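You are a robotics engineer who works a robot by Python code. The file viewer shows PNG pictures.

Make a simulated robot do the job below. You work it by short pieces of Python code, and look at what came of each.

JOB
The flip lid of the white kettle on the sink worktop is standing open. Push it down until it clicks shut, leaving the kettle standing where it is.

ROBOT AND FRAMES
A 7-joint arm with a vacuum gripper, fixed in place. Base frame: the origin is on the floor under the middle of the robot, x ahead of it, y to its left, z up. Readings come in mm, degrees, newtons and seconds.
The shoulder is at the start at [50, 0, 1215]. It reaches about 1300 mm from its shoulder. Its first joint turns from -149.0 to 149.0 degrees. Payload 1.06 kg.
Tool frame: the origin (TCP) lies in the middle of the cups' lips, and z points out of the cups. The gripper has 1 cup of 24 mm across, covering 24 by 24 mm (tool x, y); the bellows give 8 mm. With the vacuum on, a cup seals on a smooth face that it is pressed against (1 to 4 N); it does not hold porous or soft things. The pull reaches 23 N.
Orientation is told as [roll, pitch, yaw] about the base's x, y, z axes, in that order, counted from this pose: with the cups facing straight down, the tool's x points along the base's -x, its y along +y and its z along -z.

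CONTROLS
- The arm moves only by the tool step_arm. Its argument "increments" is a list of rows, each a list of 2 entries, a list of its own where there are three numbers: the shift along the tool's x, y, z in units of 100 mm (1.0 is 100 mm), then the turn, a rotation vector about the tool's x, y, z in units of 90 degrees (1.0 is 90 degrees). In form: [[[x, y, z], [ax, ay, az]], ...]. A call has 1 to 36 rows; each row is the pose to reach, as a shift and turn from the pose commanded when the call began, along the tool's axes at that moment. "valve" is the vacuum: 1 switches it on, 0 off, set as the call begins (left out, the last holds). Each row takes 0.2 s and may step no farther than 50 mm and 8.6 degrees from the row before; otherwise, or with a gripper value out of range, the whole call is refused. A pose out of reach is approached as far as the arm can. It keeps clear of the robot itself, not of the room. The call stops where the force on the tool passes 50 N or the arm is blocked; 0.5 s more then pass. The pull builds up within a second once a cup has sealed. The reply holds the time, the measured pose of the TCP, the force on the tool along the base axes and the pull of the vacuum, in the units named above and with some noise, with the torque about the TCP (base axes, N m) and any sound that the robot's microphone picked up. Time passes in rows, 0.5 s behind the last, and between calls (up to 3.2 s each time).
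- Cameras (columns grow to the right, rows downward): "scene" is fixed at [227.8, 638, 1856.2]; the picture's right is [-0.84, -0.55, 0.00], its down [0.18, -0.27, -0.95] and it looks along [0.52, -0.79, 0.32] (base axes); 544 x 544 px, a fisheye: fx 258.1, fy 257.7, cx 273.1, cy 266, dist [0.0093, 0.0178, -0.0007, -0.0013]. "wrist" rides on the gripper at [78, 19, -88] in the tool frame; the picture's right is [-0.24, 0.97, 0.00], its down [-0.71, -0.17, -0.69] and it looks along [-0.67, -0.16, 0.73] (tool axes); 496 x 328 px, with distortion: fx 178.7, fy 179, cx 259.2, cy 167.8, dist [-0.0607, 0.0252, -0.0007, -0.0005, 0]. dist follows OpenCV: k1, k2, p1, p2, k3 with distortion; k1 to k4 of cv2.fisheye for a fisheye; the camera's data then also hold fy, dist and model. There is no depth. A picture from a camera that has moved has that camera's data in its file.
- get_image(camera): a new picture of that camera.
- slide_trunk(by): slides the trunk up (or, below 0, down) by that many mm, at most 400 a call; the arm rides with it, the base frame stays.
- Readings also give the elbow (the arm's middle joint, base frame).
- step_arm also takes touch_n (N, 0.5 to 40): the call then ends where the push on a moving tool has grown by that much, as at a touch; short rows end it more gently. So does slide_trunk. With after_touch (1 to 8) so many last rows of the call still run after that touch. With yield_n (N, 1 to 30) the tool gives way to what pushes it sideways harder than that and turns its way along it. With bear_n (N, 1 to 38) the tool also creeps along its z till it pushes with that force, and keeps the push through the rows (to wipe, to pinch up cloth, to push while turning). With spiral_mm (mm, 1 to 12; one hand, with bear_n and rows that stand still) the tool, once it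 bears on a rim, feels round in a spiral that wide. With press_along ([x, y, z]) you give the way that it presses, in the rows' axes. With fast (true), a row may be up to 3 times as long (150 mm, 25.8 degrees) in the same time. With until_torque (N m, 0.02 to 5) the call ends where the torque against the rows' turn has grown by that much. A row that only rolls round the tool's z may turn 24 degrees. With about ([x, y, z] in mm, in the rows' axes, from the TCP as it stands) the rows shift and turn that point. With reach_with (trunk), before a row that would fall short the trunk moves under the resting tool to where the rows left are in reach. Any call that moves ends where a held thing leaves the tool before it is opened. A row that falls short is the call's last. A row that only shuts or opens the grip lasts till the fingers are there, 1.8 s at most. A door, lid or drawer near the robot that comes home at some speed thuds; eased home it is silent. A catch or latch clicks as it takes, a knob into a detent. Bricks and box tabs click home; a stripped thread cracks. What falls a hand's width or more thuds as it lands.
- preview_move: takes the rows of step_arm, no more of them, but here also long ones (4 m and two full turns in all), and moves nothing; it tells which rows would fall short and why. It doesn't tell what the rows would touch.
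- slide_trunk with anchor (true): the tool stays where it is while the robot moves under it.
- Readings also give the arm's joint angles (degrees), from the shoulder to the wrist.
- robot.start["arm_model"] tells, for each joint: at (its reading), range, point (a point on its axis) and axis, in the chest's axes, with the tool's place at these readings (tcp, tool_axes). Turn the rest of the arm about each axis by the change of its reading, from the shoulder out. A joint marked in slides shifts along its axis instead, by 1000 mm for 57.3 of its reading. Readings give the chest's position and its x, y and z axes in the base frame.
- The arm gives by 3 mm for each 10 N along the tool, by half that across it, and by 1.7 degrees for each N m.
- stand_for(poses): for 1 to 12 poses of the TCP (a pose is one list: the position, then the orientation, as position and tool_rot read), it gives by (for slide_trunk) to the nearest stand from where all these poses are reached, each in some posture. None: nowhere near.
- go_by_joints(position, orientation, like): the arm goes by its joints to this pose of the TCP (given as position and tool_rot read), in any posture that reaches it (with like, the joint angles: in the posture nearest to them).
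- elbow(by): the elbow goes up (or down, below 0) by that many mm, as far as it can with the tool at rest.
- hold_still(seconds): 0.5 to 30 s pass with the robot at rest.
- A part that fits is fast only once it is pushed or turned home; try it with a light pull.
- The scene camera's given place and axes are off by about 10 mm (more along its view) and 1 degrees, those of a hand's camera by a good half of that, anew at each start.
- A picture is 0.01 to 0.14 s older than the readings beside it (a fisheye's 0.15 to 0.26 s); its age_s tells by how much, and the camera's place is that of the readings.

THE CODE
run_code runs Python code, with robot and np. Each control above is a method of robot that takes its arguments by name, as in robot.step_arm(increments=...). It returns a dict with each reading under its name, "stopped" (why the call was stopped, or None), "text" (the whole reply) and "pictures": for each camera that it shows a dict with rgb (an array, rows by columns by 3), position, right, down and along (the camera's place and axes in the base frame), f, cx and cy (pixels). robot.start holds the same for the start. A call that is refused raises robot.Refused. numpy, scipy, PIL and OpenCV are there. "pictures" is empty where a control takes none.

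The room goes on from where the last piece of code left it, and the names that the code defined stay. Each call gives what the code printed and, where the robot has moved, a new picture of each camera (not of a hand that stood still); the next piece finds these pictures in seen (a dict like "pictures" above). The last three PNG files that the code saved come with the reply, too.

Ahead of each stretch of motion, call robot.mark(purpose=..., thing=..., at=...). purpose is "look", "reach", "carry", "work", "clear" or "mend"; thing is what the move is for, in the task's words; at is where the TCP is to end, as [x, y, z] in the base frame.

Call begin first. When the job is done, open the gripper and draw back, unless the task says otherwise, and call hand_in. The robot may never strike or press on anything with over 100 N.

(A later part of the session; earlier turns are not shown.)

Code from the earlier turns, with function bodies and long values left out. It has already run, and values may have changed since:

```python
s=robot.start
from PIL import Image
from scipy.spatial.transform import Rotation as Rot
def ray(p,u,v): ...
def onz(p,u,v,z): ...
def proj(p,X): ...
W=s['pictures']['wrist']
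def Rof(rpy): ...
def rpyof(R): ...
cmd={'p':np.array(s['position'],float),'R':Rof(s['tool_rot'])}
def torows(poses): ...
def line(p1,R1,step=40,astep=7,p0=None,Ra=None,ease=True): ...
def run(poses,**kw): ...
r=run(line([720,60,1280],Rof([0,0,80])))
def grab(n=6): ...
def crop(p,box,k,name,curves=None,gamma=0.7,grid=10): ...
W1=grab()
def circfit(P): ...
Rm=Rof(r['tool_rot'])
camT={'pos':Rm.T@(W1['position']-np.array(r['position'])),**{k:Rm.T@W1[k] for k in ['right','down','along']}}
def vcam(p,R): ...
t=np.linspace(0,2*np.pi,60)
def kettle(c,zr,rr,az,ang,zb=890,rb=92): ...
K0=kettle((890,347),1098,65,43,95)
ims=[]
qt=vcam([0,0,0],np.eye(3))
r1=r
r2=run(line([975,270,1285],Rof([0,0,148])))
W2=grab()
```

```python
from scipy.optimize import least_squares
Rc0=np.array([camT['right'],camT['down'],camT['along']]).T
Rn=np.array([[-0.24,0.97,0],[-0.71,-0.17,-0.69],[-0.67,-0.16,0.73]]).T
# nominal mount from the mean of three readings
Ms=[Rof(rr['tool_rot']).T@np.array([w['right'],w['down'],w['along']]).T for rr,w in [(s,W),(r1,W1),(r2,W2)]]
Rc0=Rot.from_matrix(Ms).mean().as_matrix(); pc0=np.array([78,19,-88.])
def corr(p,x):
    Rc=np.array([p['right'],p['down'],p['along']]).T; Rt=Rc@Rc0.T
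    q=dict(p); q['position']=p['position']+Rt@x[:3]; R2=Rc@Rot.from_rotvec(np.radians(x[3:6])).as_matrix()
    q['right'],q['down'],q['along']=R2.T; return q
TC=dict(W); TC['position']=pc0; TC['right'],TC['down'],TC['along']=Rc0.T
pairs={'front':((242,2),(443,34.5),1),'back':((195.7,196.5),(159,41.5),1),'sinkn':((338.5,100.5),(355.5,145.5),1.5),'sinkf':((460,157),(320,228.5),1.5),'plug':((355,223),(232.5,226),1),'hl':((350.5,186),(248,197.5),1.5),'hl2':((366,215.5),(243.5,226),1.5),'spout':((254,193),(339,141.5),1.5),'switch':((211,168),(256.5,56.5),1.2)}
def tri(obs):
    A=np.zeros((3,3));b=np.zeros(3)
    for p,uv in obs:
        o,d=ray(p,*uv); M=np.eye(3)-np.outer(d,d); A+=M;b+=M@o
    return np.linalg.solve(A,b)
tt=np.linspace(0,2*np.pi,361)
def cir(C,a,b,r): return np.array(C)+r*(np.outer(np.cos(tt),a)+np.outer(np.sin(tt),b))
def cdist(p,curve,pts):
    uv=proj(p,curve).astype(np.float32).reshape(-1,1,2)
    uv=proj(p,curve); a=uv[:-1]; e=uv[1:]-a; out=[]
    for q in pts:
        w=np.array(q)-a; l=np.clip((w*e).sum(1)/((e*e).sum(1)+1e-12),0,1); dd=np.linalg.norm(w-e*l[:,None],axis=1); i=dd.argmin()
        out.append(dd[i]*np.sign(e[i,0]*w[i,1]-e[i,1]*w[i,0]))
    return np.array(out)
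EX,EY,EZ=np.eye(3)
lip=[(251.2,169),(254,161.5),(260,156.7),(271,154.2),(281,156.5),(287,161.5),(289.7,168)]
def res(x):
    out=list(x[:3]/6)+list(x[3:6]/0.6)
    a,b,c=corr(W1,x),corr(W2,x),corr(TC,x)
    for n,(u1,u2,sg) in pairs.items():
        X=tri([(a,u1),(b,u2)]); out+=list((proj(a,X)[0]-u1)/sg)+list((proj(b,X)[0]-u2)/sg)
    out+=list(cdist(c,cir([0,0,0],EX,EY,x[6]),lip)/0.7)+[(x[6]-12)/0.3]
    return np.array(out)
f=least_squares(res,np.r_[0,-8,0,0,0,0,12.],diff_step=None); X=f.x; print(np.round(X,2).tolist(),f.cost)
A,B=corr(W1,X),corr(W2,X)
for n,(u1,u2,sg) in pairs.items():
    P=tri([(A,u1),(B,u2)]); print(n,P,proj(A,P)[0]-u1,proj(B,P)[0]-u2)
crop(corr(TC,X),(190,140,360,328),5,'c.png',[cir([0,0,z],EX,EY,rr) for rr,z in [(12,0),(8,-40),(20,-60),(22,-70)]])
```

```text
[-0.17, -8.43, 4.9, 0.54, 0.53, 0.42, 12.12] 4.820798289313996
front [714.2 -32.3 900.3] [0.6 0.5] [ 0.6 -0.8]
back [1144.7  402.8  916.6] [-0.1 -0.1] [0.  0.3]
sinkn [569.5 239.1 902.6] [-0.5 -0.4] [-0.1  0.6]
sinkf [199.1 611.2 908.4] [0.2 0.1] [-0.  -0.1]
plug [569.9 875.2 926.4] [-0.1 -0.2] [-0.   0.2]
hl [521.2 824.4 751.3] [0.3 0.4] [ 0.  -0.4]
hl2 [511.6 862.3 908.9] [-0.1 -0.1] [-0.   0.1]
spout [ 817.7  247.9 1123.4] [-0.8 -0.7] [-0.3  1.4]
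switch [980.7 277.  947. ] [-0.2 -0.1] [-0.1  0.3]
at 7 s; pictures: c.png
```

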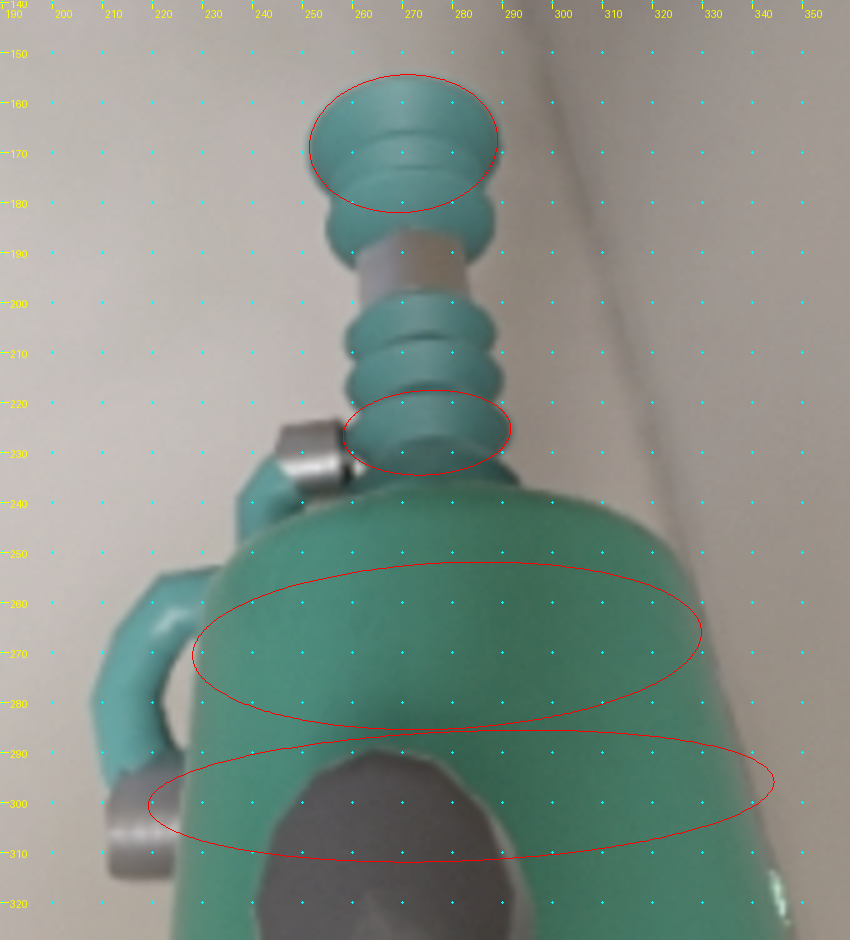

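```python
rim1=[(219.5,209),(222,203),(230,198.3),(222,215.5),(230,221.5),(242,224),(252,223.3),(259,221)]
rim2=[(264,128),(270,121.5),(280,116),(290,113.5),(300,113.5),(310,116.5),(318,122),(291,167.7),(300,166.3),(310,162)]
lid1=[(209.2,248),(210.5,239.5),(214.5,233.3),(221,228.5),(228,226.3),(240,227.8),(210.8,256),(214,262.5)]
lid2=[(258.5,129.3),(261.5,135),(264.5,145),(266.5,153.5)]
def model(k):
    cx,cy,zr,ri,az,ang,rl,hd,hz=k[:9]
    b=np.array([np.cos(np.radians(az)),np.sin(np.radians(az)),0]); h=np.array([-b[1],b[0],0])
    C=np.array([cx,cy,zr]); H=C+b*hd+EZ*hz; u=-b*np.cos(np.radians(ang))+EZ*np.sin(np.radians(ang)); n=b*np.sin(np.radians(ang))+EZ*np.cos(np.radians(ang))
    return dict(C=C,H=H,b=b,h=h,u=u,n=n,rim=cir(C,b,h,ri),lid=cir(H+u*hd-n*hz,u,h,rl),L=H+u*hd-n*hz)
def res2(y):
    x,k=y[:7],y[7:]
    out=list(res(x)); a,b=corr(W1,x),corr(W2,x)
    zs=np.array([tri([(a,pairs[n][0]),(b,pairs[n][1])])[2]-o for n,o in [('front',0),('back',0),('sinkn',2),('sinkf',2),('hl2',0)]]); out+=list((zs-zs.mean())/3)
    m=model(k)
    out+=list(cdist(a,m['rim'],rim1))+list(cdist(b,m['rim'],rim2))+list(cdist(a,m['lid'],lid1))+list(cdist(b,m['lid'],lid2)/2)
    sp=m['C']-m['b']*k[9]+EZ*k[10]
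    out+=list((proj(a,sp)[0]-pairs['spout'][0])/1.5)+list((proj(b,sp)[0]-pairs['spout'][1])/1.5)
    out+=list((proj(a,m['H'])[0]-(234,224.5))/1)
    out+=[(k[7]-k[3]-6)/4,(k[8]-4)/4,(k[6]-k[3]-2)/3]
    return np.array(out)
f=least_squares(res2,np.r_[X,875,310,1120,58,46,95,60,64,4,80,0]); X=f.x[:7]; k=f.x[7:]
print(np.round(X,2).tolist(),k,f.cost)
A,B=corr(W1,X),corr(W2,X); m=model(k)
for n,(u1,u2,sg) in pairs.items(): print(n,tri([(A,u1),(B,u2)]))
print(m['H'],m['L'],m['L']+m['u']*k[6])
def onplane(p,uv,P,n):
    o,d=ray(p,*uv); return o+d*((P-o)@n)/(d@n)
for uv in [(247,179.5),(244,180),(246.5,171),(249,188),(218,135),(230,140)]:
    P=onplane(B,uv,m['C'],m['h']); print(uv,P,(P-m['H'])@m['u'],(P-m['H'])@m['n'])
crop(A,(185,180,285,300),8,'a.png',[m['rim'],m['lid']])
crop(B,(210,95,350,225),7,'b.png',[m['rim'],m['lid']])
```

```text
[-1.17, -8.69, 4.36, 1.16, 0.55, 0.57, 12.1] [ 872.4  304.1 1118.    54.8   44.4   99.5   54.1   55.6    6.3   80.
    0.9] 21.146935208703262
front [712.5 -36.7 897. ]
back [1149.8  404.5  903.9]
sinkn [567.  237.4 896.9]
sinkf [193.8 613.6 899.1]
plug [568.4 879.  915.1]
hl [517.7 829.4 736.2]
hl2 [509.6 866.1 897.5]
spout [ 817.1  246.8 1120.6]
switch [981.4 275.3 939.9]
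[ 912.1  343.  1124.3] [ 914.2  345.1 1180.2] [ 920.6  351.3 1233.5]
(247, 179.5) [ 924.4  355.1 1201.3] 78.7248645786795 4.247313667145927
(244, 180) [ 927.2  357.9 1202.1] 80.2206148444018 8.02804336092097
(246.5, 171) [ 925.3  356.  1184.7] 62.54054324468138 8.254383272095284
(249, 188) [ 922.2  352.9 1216.4] 93.13528855055071 -1.281517498783064
(218, 135) [ 964.7  394.6 1088.5] -23.181808935992652 78.61283678175349
(230, 140) [ 947.9  378.1 1105.4] -10.353399913953941 52.541468677473084
at 7 s; pictures: a.png, b.png
```

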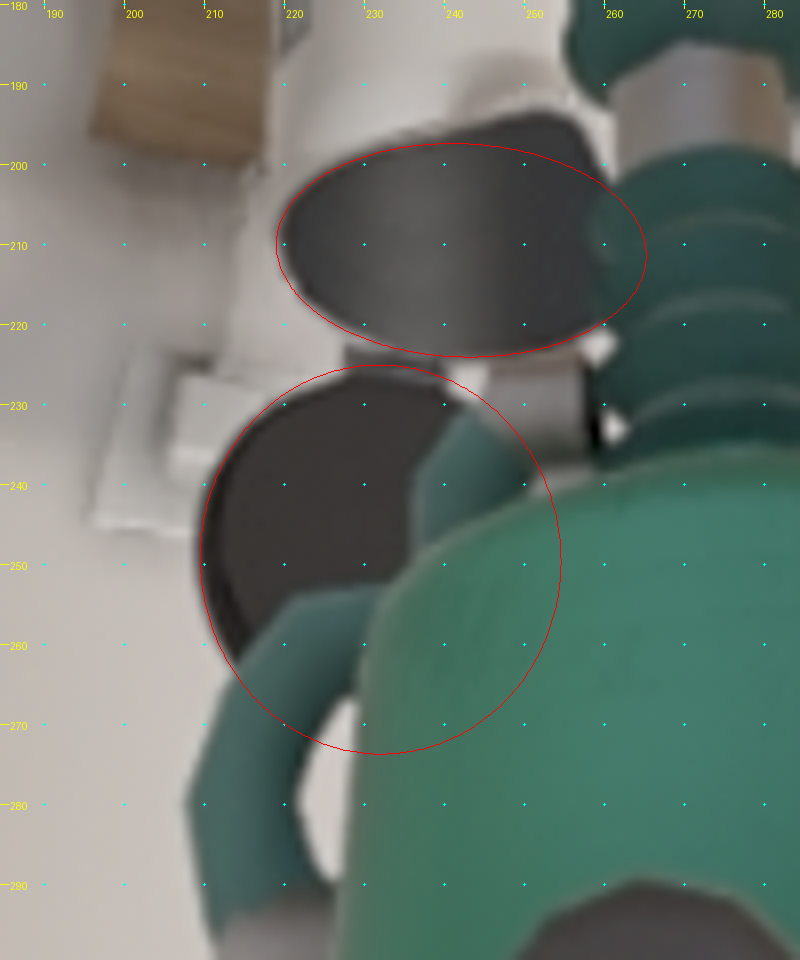

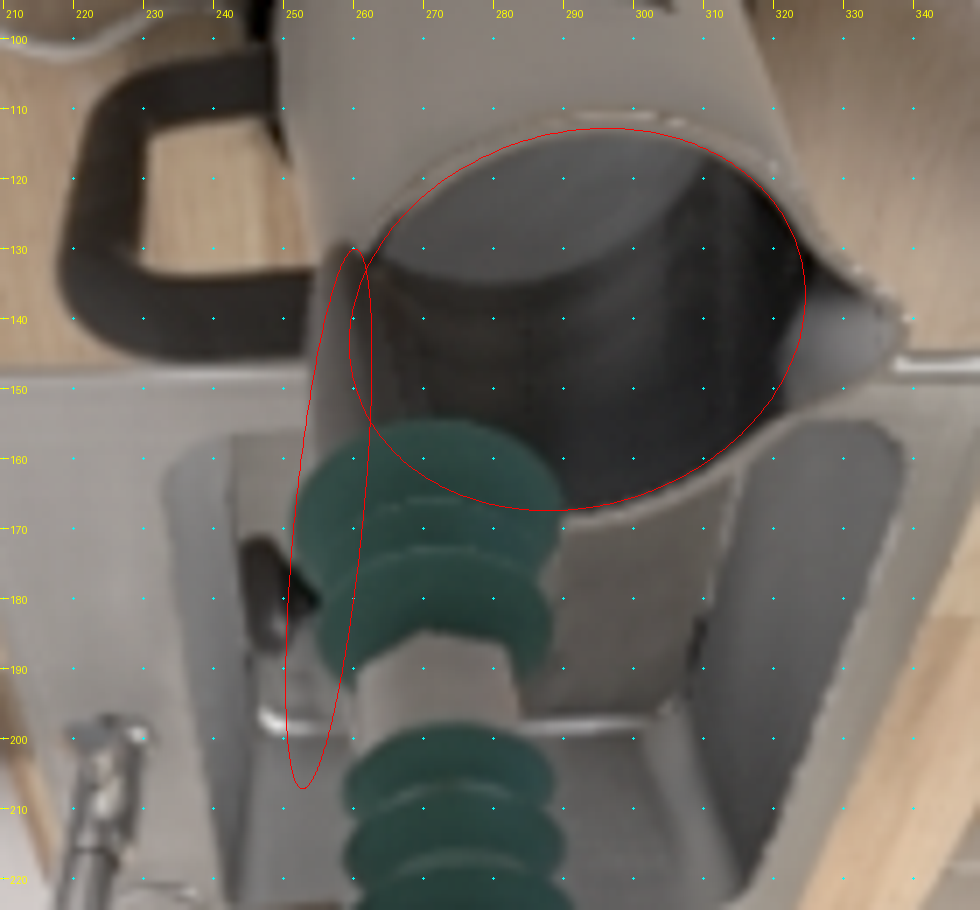

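```python
p=m['H']+m['b']*45; p[2]=1245; print(p)
robot.mark(purpose="reach",thing="flip lid of the white kettle",at=p.round().tolist())
r3=run(line(p,Rof([0,0,148]),step=28))
W3=grab(); Cc=corr(W3,X)
crop(Cc,(220,30,420,230),5,'a.png',[m['rim'],m['lid']])
crop(Cc,(260,50,400,210),7,'b.png')
```

```text
[ 944.2  374.5 1245. ]
time: 8.2
position: [945.9, 375.1, 1245.5]
tool_rot: [0.2, 0.0, 147.8]
ft_force: [-0.1, 0.2, -0.1]
ft_torque: [0.0, -0.02, 0.0]
pull: 0.1
joint angles: [-22.7, 103.0, 16.0, 13.6, -0.1, -103.1, -125.1]
elbow: [856.2, 336.6, 1418.2]
joints allow a turn about the tool's z of: [290.0, -40.0]
trunk travel left (down, up): [-710.0, 0.0]
chest position: [-0.4, 0.2, 1214.2]
chest axes: [[1.0, 0.0, 0.0], [0.0, 1.0, -0.0002], [0.0, 0.0002, 1.0]]
at 8 s; pictures: scene, wrist, a.png, b.png
```

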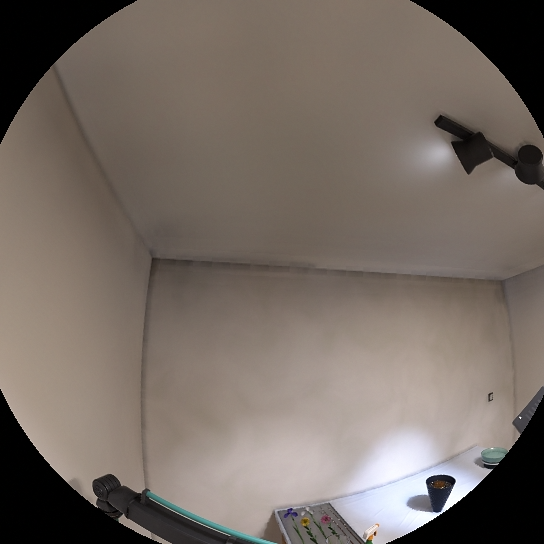

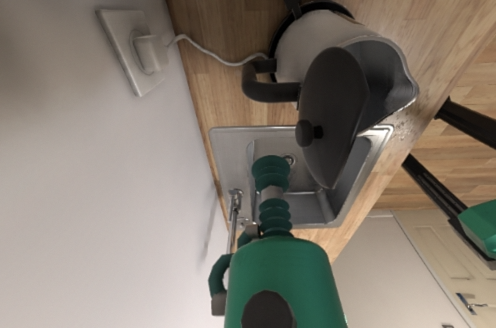

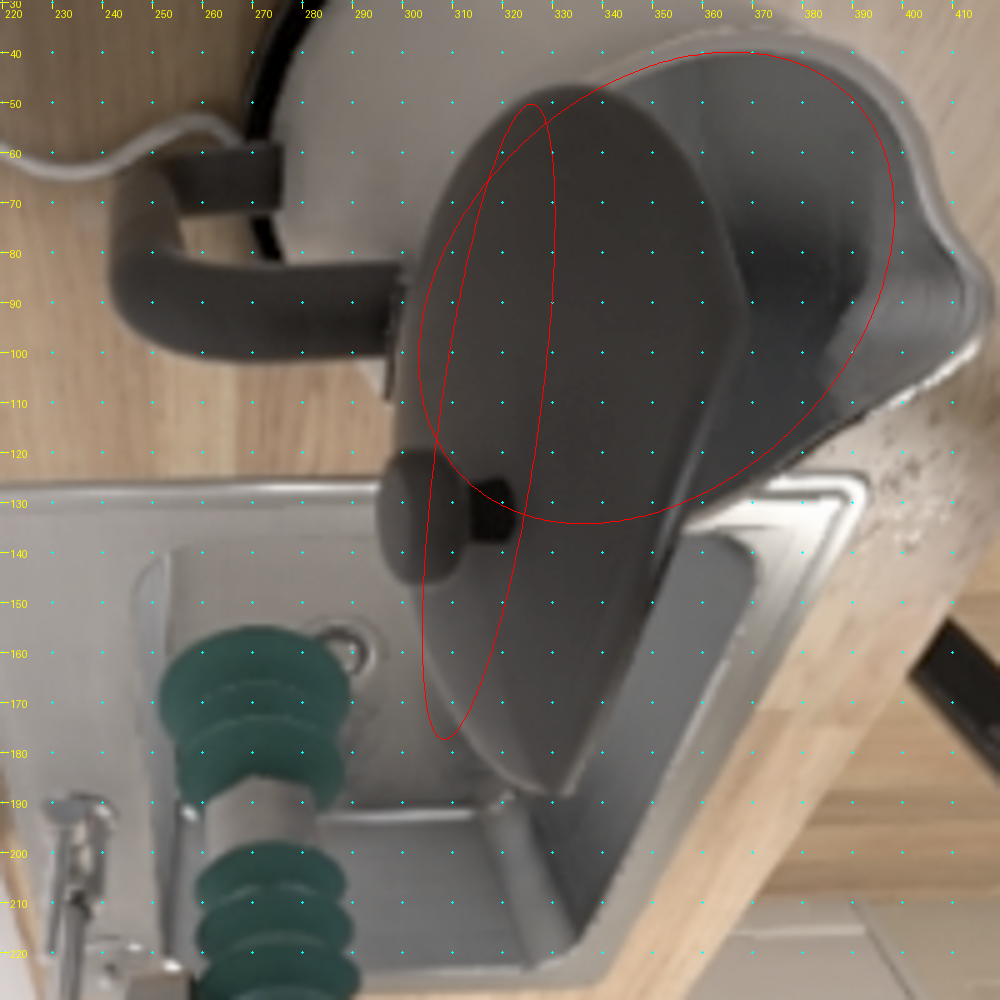

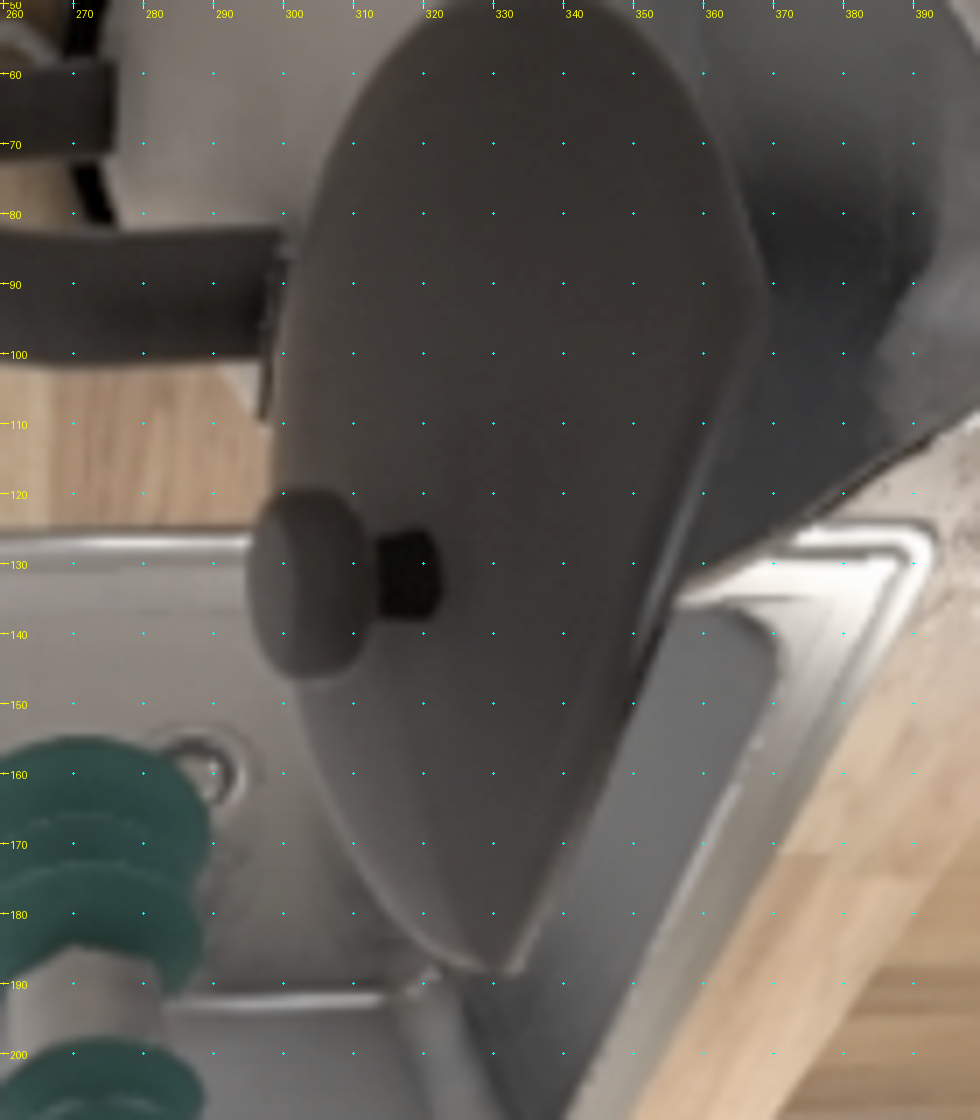

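```python
lid3=[(298.5,112),(302,85),(308,68),(318,53),(333,46.5),(347,50.5),(357,61),(365,79),(325,187),(315,178),(306,163),(302,149)]
rim3=[(345,46),(355,41.5),(368,40),(380,42.5)]
def model(k):
    cx,cy,zr,ri,az,ang,rl,hd,hz=k[:9]
    b=np.array([np.cos(np.radians(az)),np.sin(np.radians(az)),0]); h=np.array([-b[1],b[0],0])
    C=np.array([cx,cy,zr]); H=C+b*hd+EZ*hz; u=-b*np.cos(np.radians(ang))+EZ*np.sin(np.radians(ang)); n=b*np.sin(np.radians(ang))+EZ*np.cos(np.radians(ang))
    L=H+u*hd+n*(k[11]-hz)
    return dict(C=C,H=H,b=b,h=h,u=u,n=n,rim=cir(C,b,h,ri),lid=cir(L,u,h,rl),L=L)
def res3(y):
    x,k=y[:7],y[7:]
    out=list(res(x)); a,b,c=corr(W1,x),corr(W2,x),corr(W3,x)
    zs=np.array([tri([(a,pairs[n][0]),(b,pairs[n][1])])[2]-o for n,o in [('front',0),('back',0),('sinkn',2),('sinkf',2),('hl2',0)]]); out+=list((zs-zs.mean())/3)
    m=model(k)
    out+=list(cdist(a,m['rim'],rim1))+list(cdist(b,m['rim'],rim2))+list(cdist(c,m['rim'],rim3)/1.5)+list(cdist(a,m['lid'],lid1))+list(cdist(c,m['lid'],lid3)/1.5)
    sp=m['C']-m['b']*k[9]+EZ*k[10]
    out+=list((proj(a,sp)[0]-pairs['spout'][0])/1.5)+list((proj(b,sp)[0]-pairs['spout'][1])/1.5)+list((proj(c,sp)[0]-(418,93))/3)
    out+=list((proj(a,m['H'])[0]-(234,224.5))/1)+list((proj(c,m['H'])[0]-(300,98))/2)
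    kn=m['H']+m['u']*k[12]+m['n']*k[13]
    out+=list(proj(b,kn)[0]-(247.5,179.5))+list(proj(c,kn)[0]-(304,133))
    out+=[(k[7]-k[3]-6)/4,(k[8]-4)/4,(k[6]-k[3]-2)/3,(k[11]-3)/2]
    return np.array(out)
k0=np.r_[k[:11],3,70,20]; k0[5]=83
f=least_squares(res3,np.r_[X,k0]); X=f.x[:7]; k=f.x[7:]
print(np.round(X,2).tolist(),k,f.cost)
A,B,Cc=corr(W1,X),corr(W2,X),corr(W3,X); m=model(k)
loc=lambda P:np.array([(P-m['H'])@m[a] for a in 'uhn'])
print('H',m['H'],'knob',loc(tri([(B,(247.5,179.5)),(Cc,(304,133))])))
for uv in [(368.7,94),(333,188.5),(352,140)]: P=onplane(Cc,uv,m['L'],m['n']); print(uv,P,loc(P))
for uv in [(319,132),(297,133),(349,139),(354,139)]: P=onplane(Cc,uv,m['L'],m['h']); print(uv,P,loc(P))
kn=m['H']+m['u']*k[12]+m['n']*k[13]
cs=[m['rim'],m['lid'],cir(kn,m['u'],m['h'],11),np.array([m['H']-15*m['h'],m['H']+15*m['h']])]
crop(A,(185,180,285,300),8,'a.png',cs)
crop(B,(210,95,350,225),7,'b.png',cs)
crop(Cc,(220,30,430,230),5,'c.png',cs,gamma=.5)
```

```text
[-1.75, -9.01, 6.09, 0.82, 0.69, 0.65, 12.0] [ 870.5  305.9 1118.4   55.6   45.4   80.5   59.6   62.2    4.2   81.
    2.     3.5   74.1   21.7] 18.580820268053447
H [ 914.1  350.1 1122.6] knob [74.3 -0.4 22. ]
(368.7, 94) [ 931.3  307.9 1225.9] [104.8 -41.9  -0.7]
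(333, 188.5) [ 872.   366.5 1226.2] [105.2  41.5  -0.7]
(352, 140) [ 908.7  330.2 1226.4] [105.4 -10.1  -0.7]
(319, 132) [ 911.3  347.2 1198.6] [75.6 -0.   8.5]
(297, 133) [ 924.6  360.7 1199.5] [73.4 -0.  27.4]
(349, 139) [ 896.2  331.9 1210.1] [ 90.5  -0.  -10.8]
(354, 139) [ 893.3  329.  1210.2] [ 91.3  -0.  -14.9]
at 8 s; pictures: a.png, b.png, c.png
```

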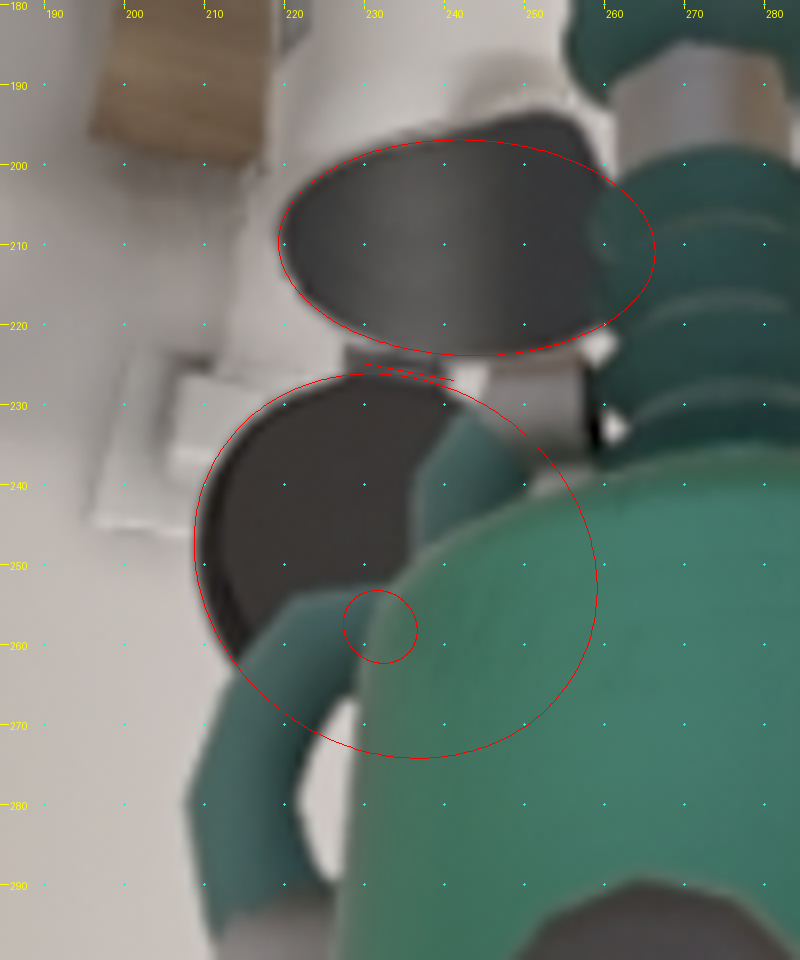

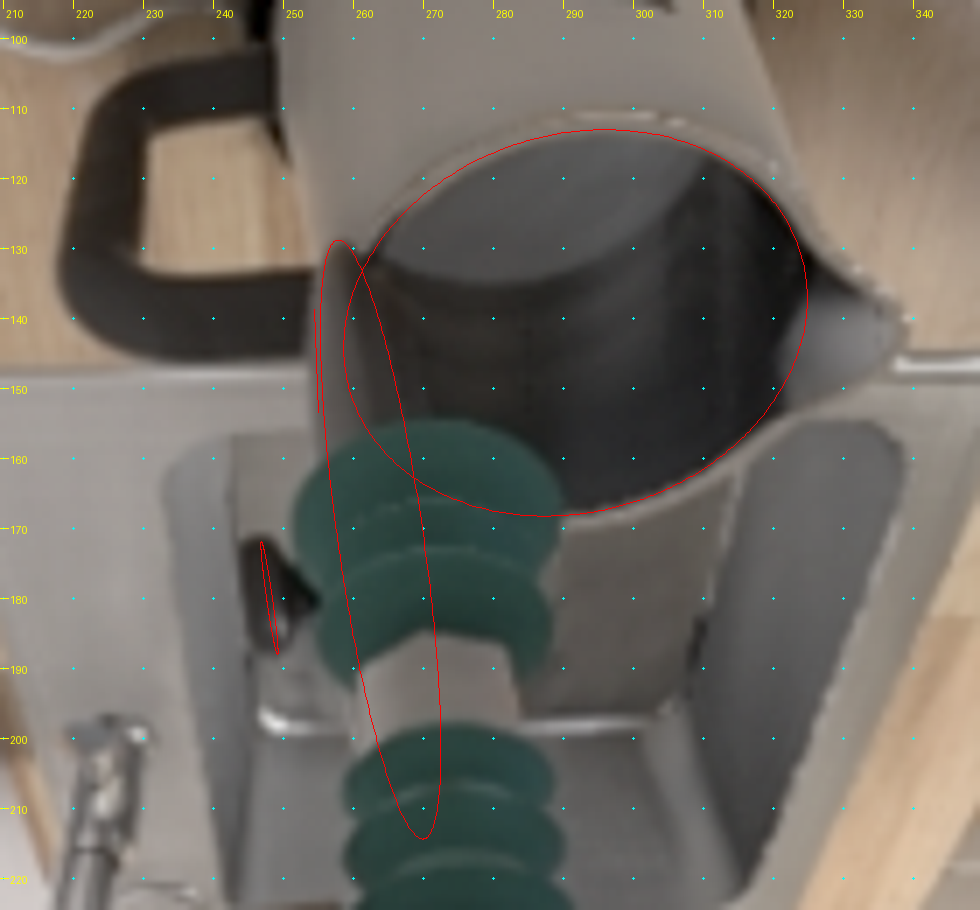

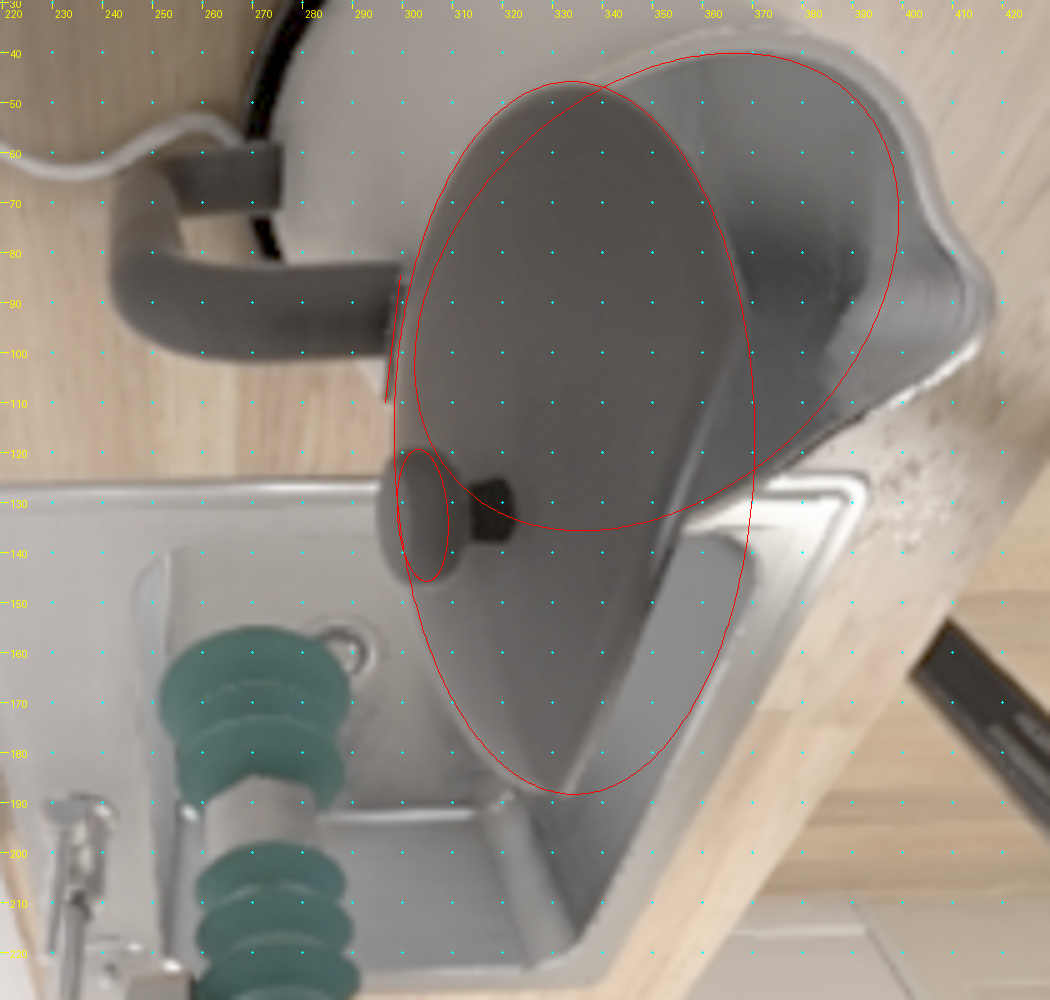

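```python
H,b,h=m['H'],m['b'],m['h']; Rw=Rof([0,0,148])
def arc(th,uc=90,hh=-32,nn=5):
    a=np.radians(th); u=-b*np.cos(a)+EZ*np.sin(a); n=b*np.sin(a)+EZ*np.cos(a)
    return H+uc*u+nn*n+12*b+hh*h
p0=cmd['p'].copy(); p2=arc(86); p1=p2+b*22+EZ*2
app=[((1-t)**2*p0+2*t*(1-t)*p1+t*t*p2,Rw) for t in np.linspace(0,1,6)[1:]]
sw=[(arc(th),Rw) for th in np.linspace(86,12,25)[1:]]
pv=robot.preview_move(increments=torows(app+sw+[(arc(0)-EZ*15,Rw)]))['text']; print(pv,p2,arc(12),arc(0))
if pv.startswith('every row'):
    robot.mark(purpose="reach",thing="flip lid of the white kettle",at=p2.round().tolist())
    ra=run(app)
    robot.mark(purpose="work",thing="flip lid of the white kettle",at=arc(12).round().tolist())
    r4=run(sw,touch_n=5)
    W4=grab(); D=corr(W4,X); kk=k.copy(); kk[5]=12; m4=model(kk)
    crop(D,(100,60,400,280),4,'a.png',[m4['rim'],m4['lid']],grid=20)
```

```text
every row is in reach [ 944.4  335.3 1212.7] [ 884.2  274.3 1146.2] [ 882.1  272.1 1127.6]
time: 9.7
position: [944.8, 335.9, 1215.2]
tool_rot: [0.1, 0.0, 147.8]
ft_force: [0.0, 0.1, -0.8]
ft_torque: [-0.01, 0.0, 0.0]
pull: 0.0
joint angles: [-20.5, 101.4, 15.4, 13.0, 0.0, -101.4, -127.3]
elbow: [852.5, 298.3, 1389.0]
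joints allow a turn about the tool's z of: [300.0, -40.0]
trunk travel left (down, up): [-710.0, 0.0]
chest position: [-0.4, 0.1, 1214.2]
chest axes: [[1.0, 0.0, 0.0], [0.0, 1.0, -0.0001], [0.0, 0.0001, 1.0]]
time: 14.8
position: [883.3, 273.3, 1146.3]
tool_rot: [0.2, 0.0, 147.8]
ft_force: [-0.3, -0.5, 0.6]
ft_torque: [-0.04, -0.01, -0.02]
pull: 0.1
joint angles: [-18.2, 98.1, 12.8, 10.5, 0.0, -98.1, -129.6]
elbow: [787.2, 246.3, 1325.1]
joints allow a turn about the tool's z of: [300.0, -40.0]
trunk travel left (down, up): [-710.0, 0.0]
chest position: [-0.3, 0.1, 1214.2]
chest axes: [[1.0, 0.0, -0.0001], [0.0, 1.0, -0.0001], [0.0001, 0.0001, 1.0]]
heard: click
at 15 s; pictures: scene, wrist, a.png
```

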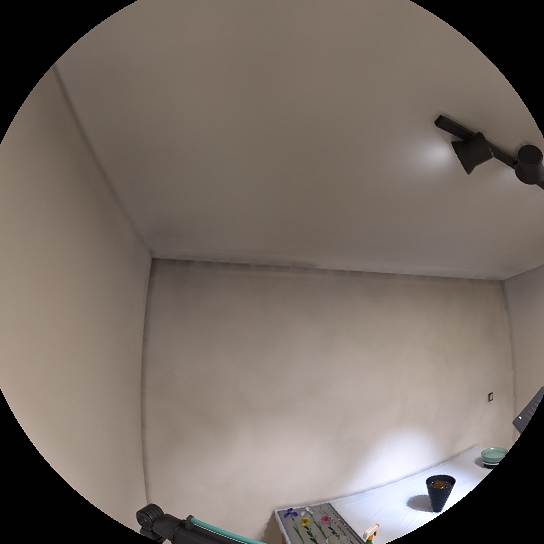

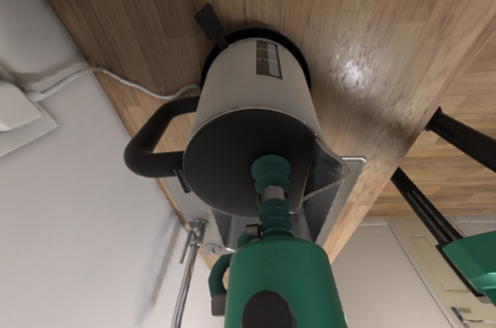

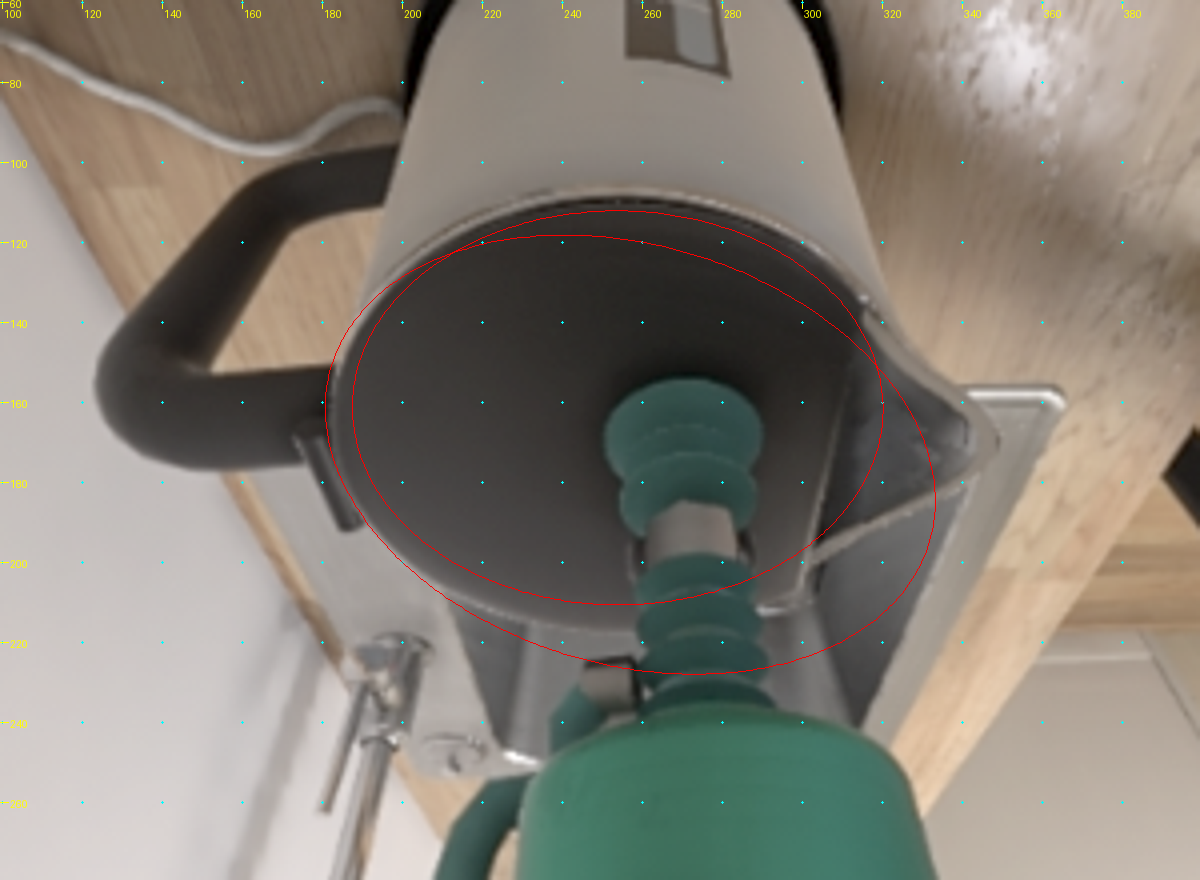

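```python
def lidcurves(th):
    kk=k.copy(); kk[5]=th; q=model(kk); kn=q['H']+q['u']*k[12]+q['n']*k[13]
    return [q['lid'],cir(kn,q['u'],q['h'],11),np.array([q['H']+105*q['u']+sg*42*q['h']-0.7*q['n'] for sg in(-1,1)])]
crop(D,(165,95,360,235),6,'a.png',lidcurves(0),grid=20,gamma=.5)
crop(D,(165,95,360,235),6,'b.png',grid=20,gamma=.5)
```

```text
at 15 s; pictures: a.png, b.png
```

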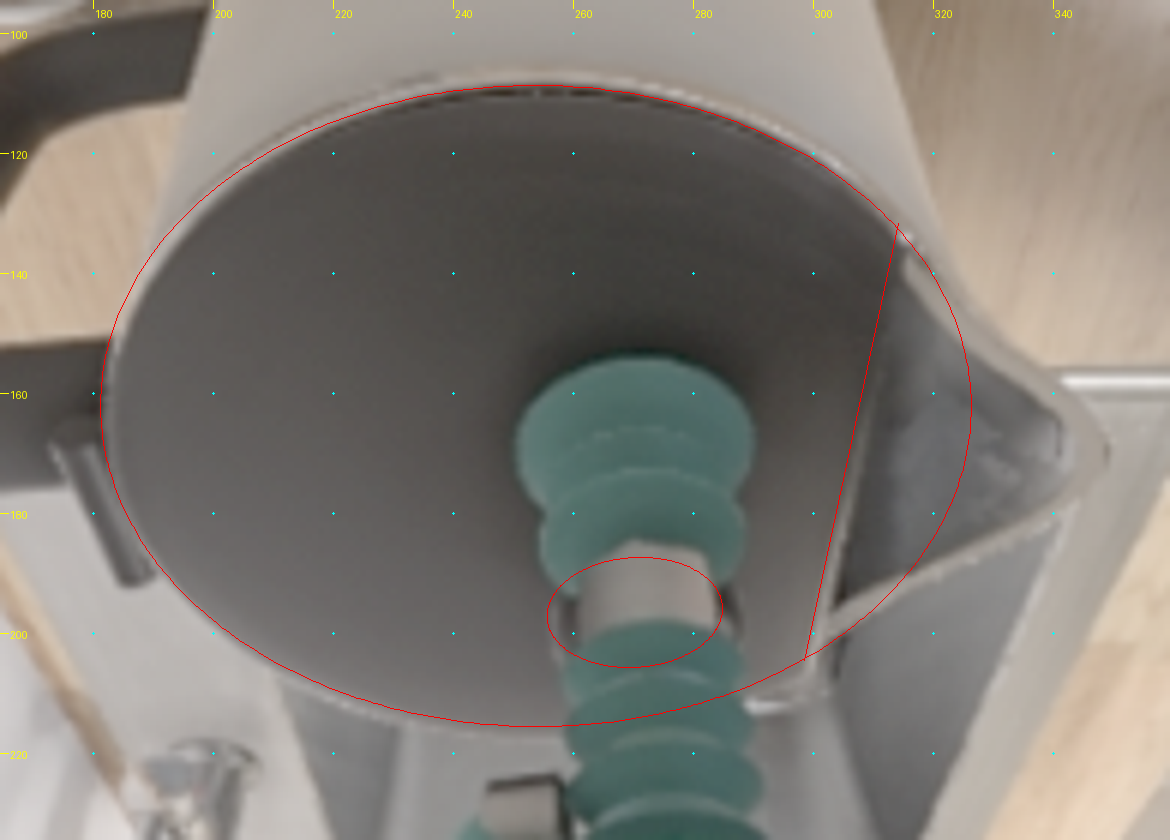

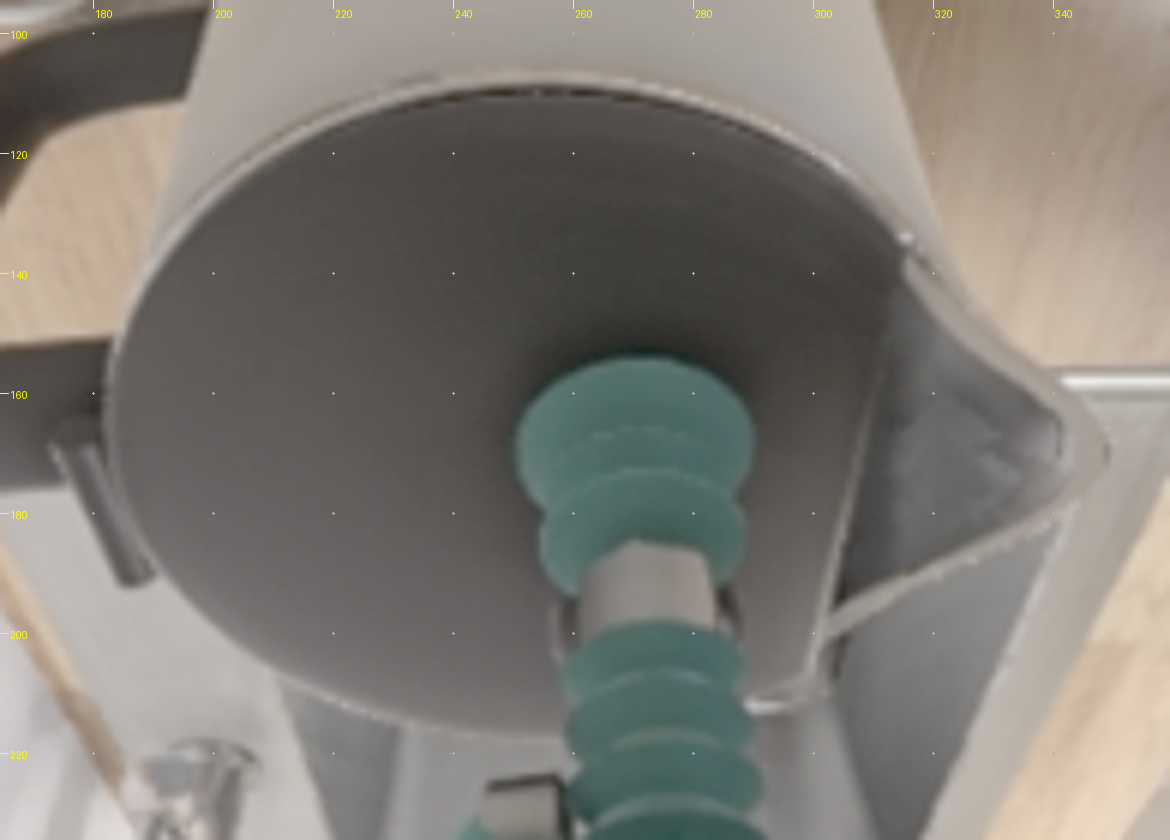

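```python
pe=arc(0)-EZ*11
robot.mark(purpose="work",thing="flip lid of the white kettle",at=pe.round().tolist())
p0=cmd['p'].copy()
zs=[1141.5,1137,1133,1130,1127.5,1125,1123,1121,1119,1117,1115]
r5=run([(np.array([*(p0[:2]+(pe[:2]-p0[:2])*min(1,(i+1)/3)),z]),Rw) for i,z in enumerate(zs)],touch_n=7)
W5=grab(); E=corr(W5,X)
crop(E,(155,105,370,265),5,'a.png',lidcurves(0),grid=20,gamma=.5)
```

```text
time: 17.4
position: [883.1, 271.1, 1123.4]
tool_rot: [0.1, -0.1, 147.8]
ft_force: [2.0, -0.9, 5.4]
ft_torque: [0.02, 0.04, 0.02]
pull: 0.1
joint angles: [-18.0, 96.6, 12.7, 10.4, 0.1, -96.7, -129.8]
elbow: [785.8, 242.3, 1305.1]
joints allow a turn about the tool's z of: [300.0, -40.0]
trunk travel left (down, up): [-710.0, 0.0]
chest position: [-0.6, -0.1, 1214.2]
chest axes: [[1.0, 0.0, 0.0002], [0.0, 1.0, 0.0001], [-0.0002, -0.0001, 1.0]]
stopped in row 10: the force on the tool changed by as much as was asked; the commanded pose now lies on the row's line, as far along as the tool got
at 17 s; pictures: scene, wrist, a.png
```

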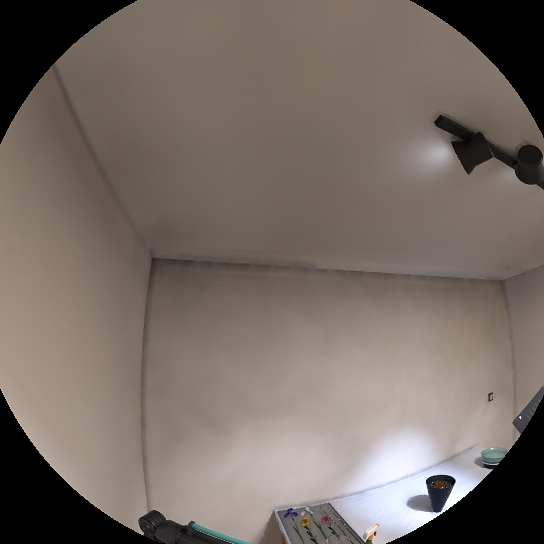

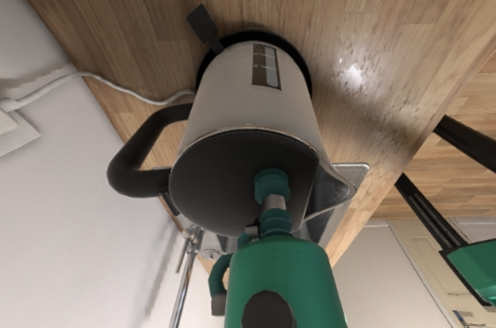

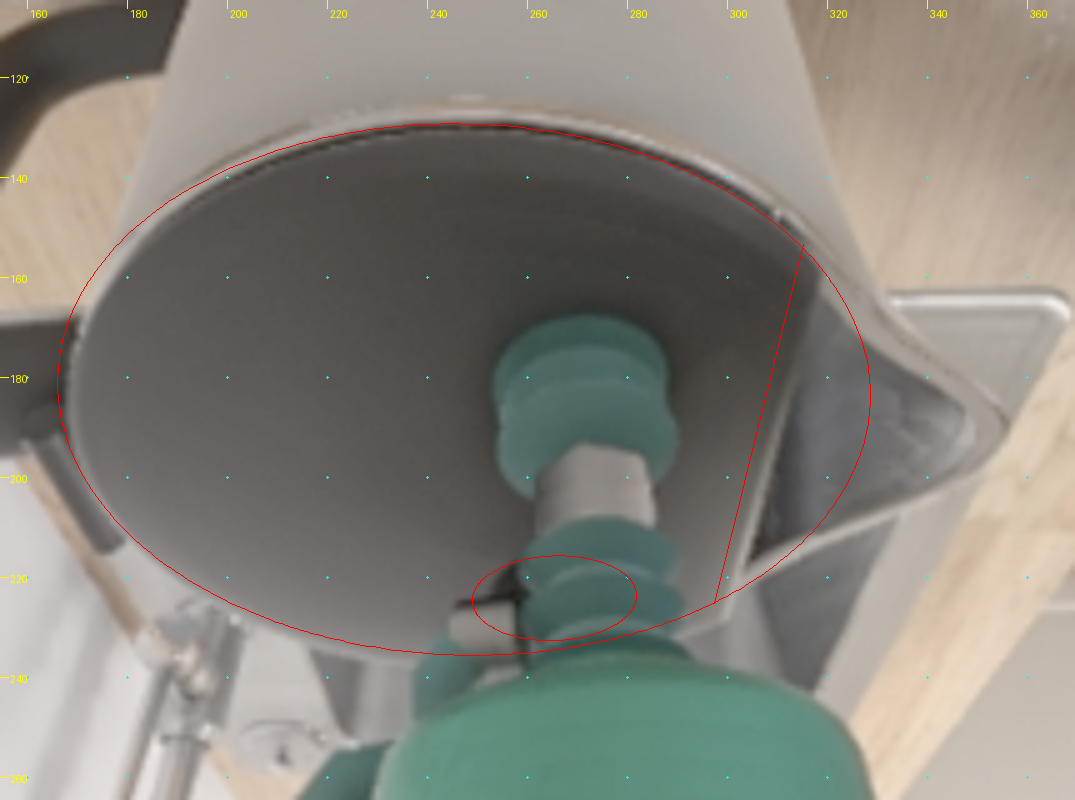

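```python
p0=cmd['p'].copy(); p2=p0+EZ*135-b*90-h*10; p1=p0+EZ*110
robot.mark(purpose="clear",thing="flip lid of the white kettle",at=p2.round().tolist())
r6=run([((1-t)**2*p0+2*t*(1-t)*p1+t*t*p2,Rw) for t in [.06,.17,.32,.5,.68,.83,.94,1]],valve=0)
W6=grab(); F=corr(W6,X)
crop(F,(110,0,310,160),5,'a.png',lidcurves(0),grid=20,gamma=.6)
sw0=tri([(A,pairs['switch'][0]),(B,pairs['switch'][1])]); print(proj(F,sw0),proj(E,sw0),proj(D,sw0),proj(F,m['C']-b*k[9]))
```

```text
time: 19.4
position: [826.5, 202.4, 1257.0]
tool_rot: [0.1, 0.0, 147.8]
ft_force: [-0.1, -0.5, 0.5]
ft_torque: [-0.02, 0.02, 0.03]
pull: 0.1
joint angles: [-14.6, 106.4, 11.3, 9.1, 0.0, -106.4, -133.3]
elbow: [731.3, 176.0, 1422.9]
joints allow a turn about the tool's z of: [300.0, -30.0]
trunk travel left (down, up): [-710.0, 0.0]
chest position: [-0.3, 0.2, 1214.2]
chest axes: [[1.0, 0.0, -0.0001], [0.0, 1.0, -0.0002], [0.0001, 0.0002, 1.0]]
[[169.2  26.3]] [[200.4  22.4]] [[207.7  20.2]] [[246.  121.9]]
at 19 s; pictures: scene, wrist, a.png
```

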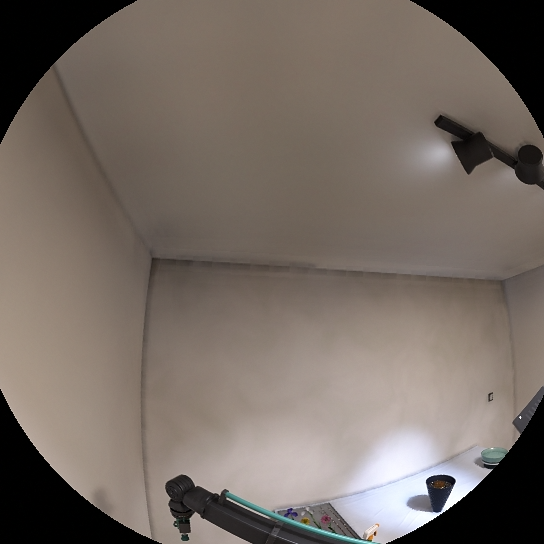

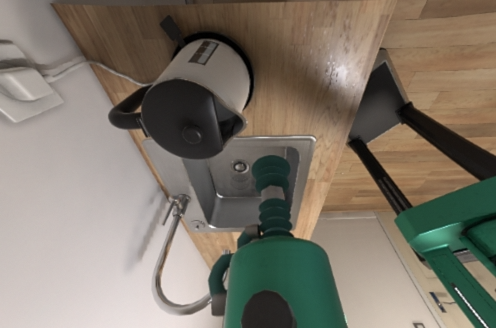

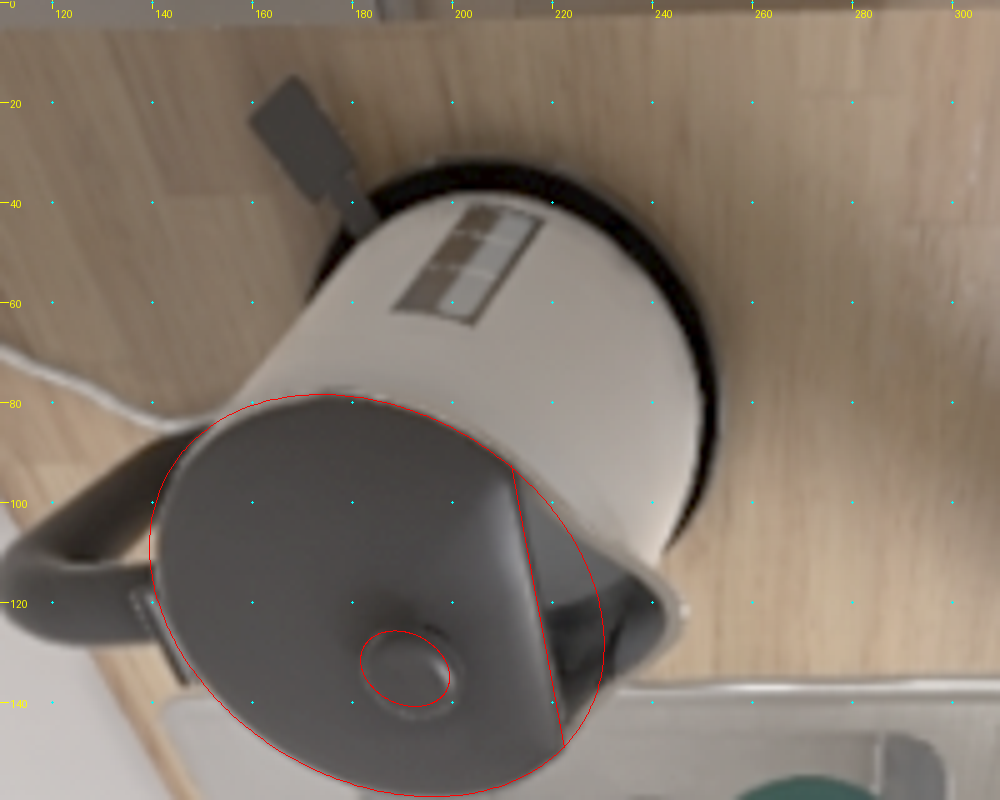

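Request:
hand_in()

```text
Handed in.
```

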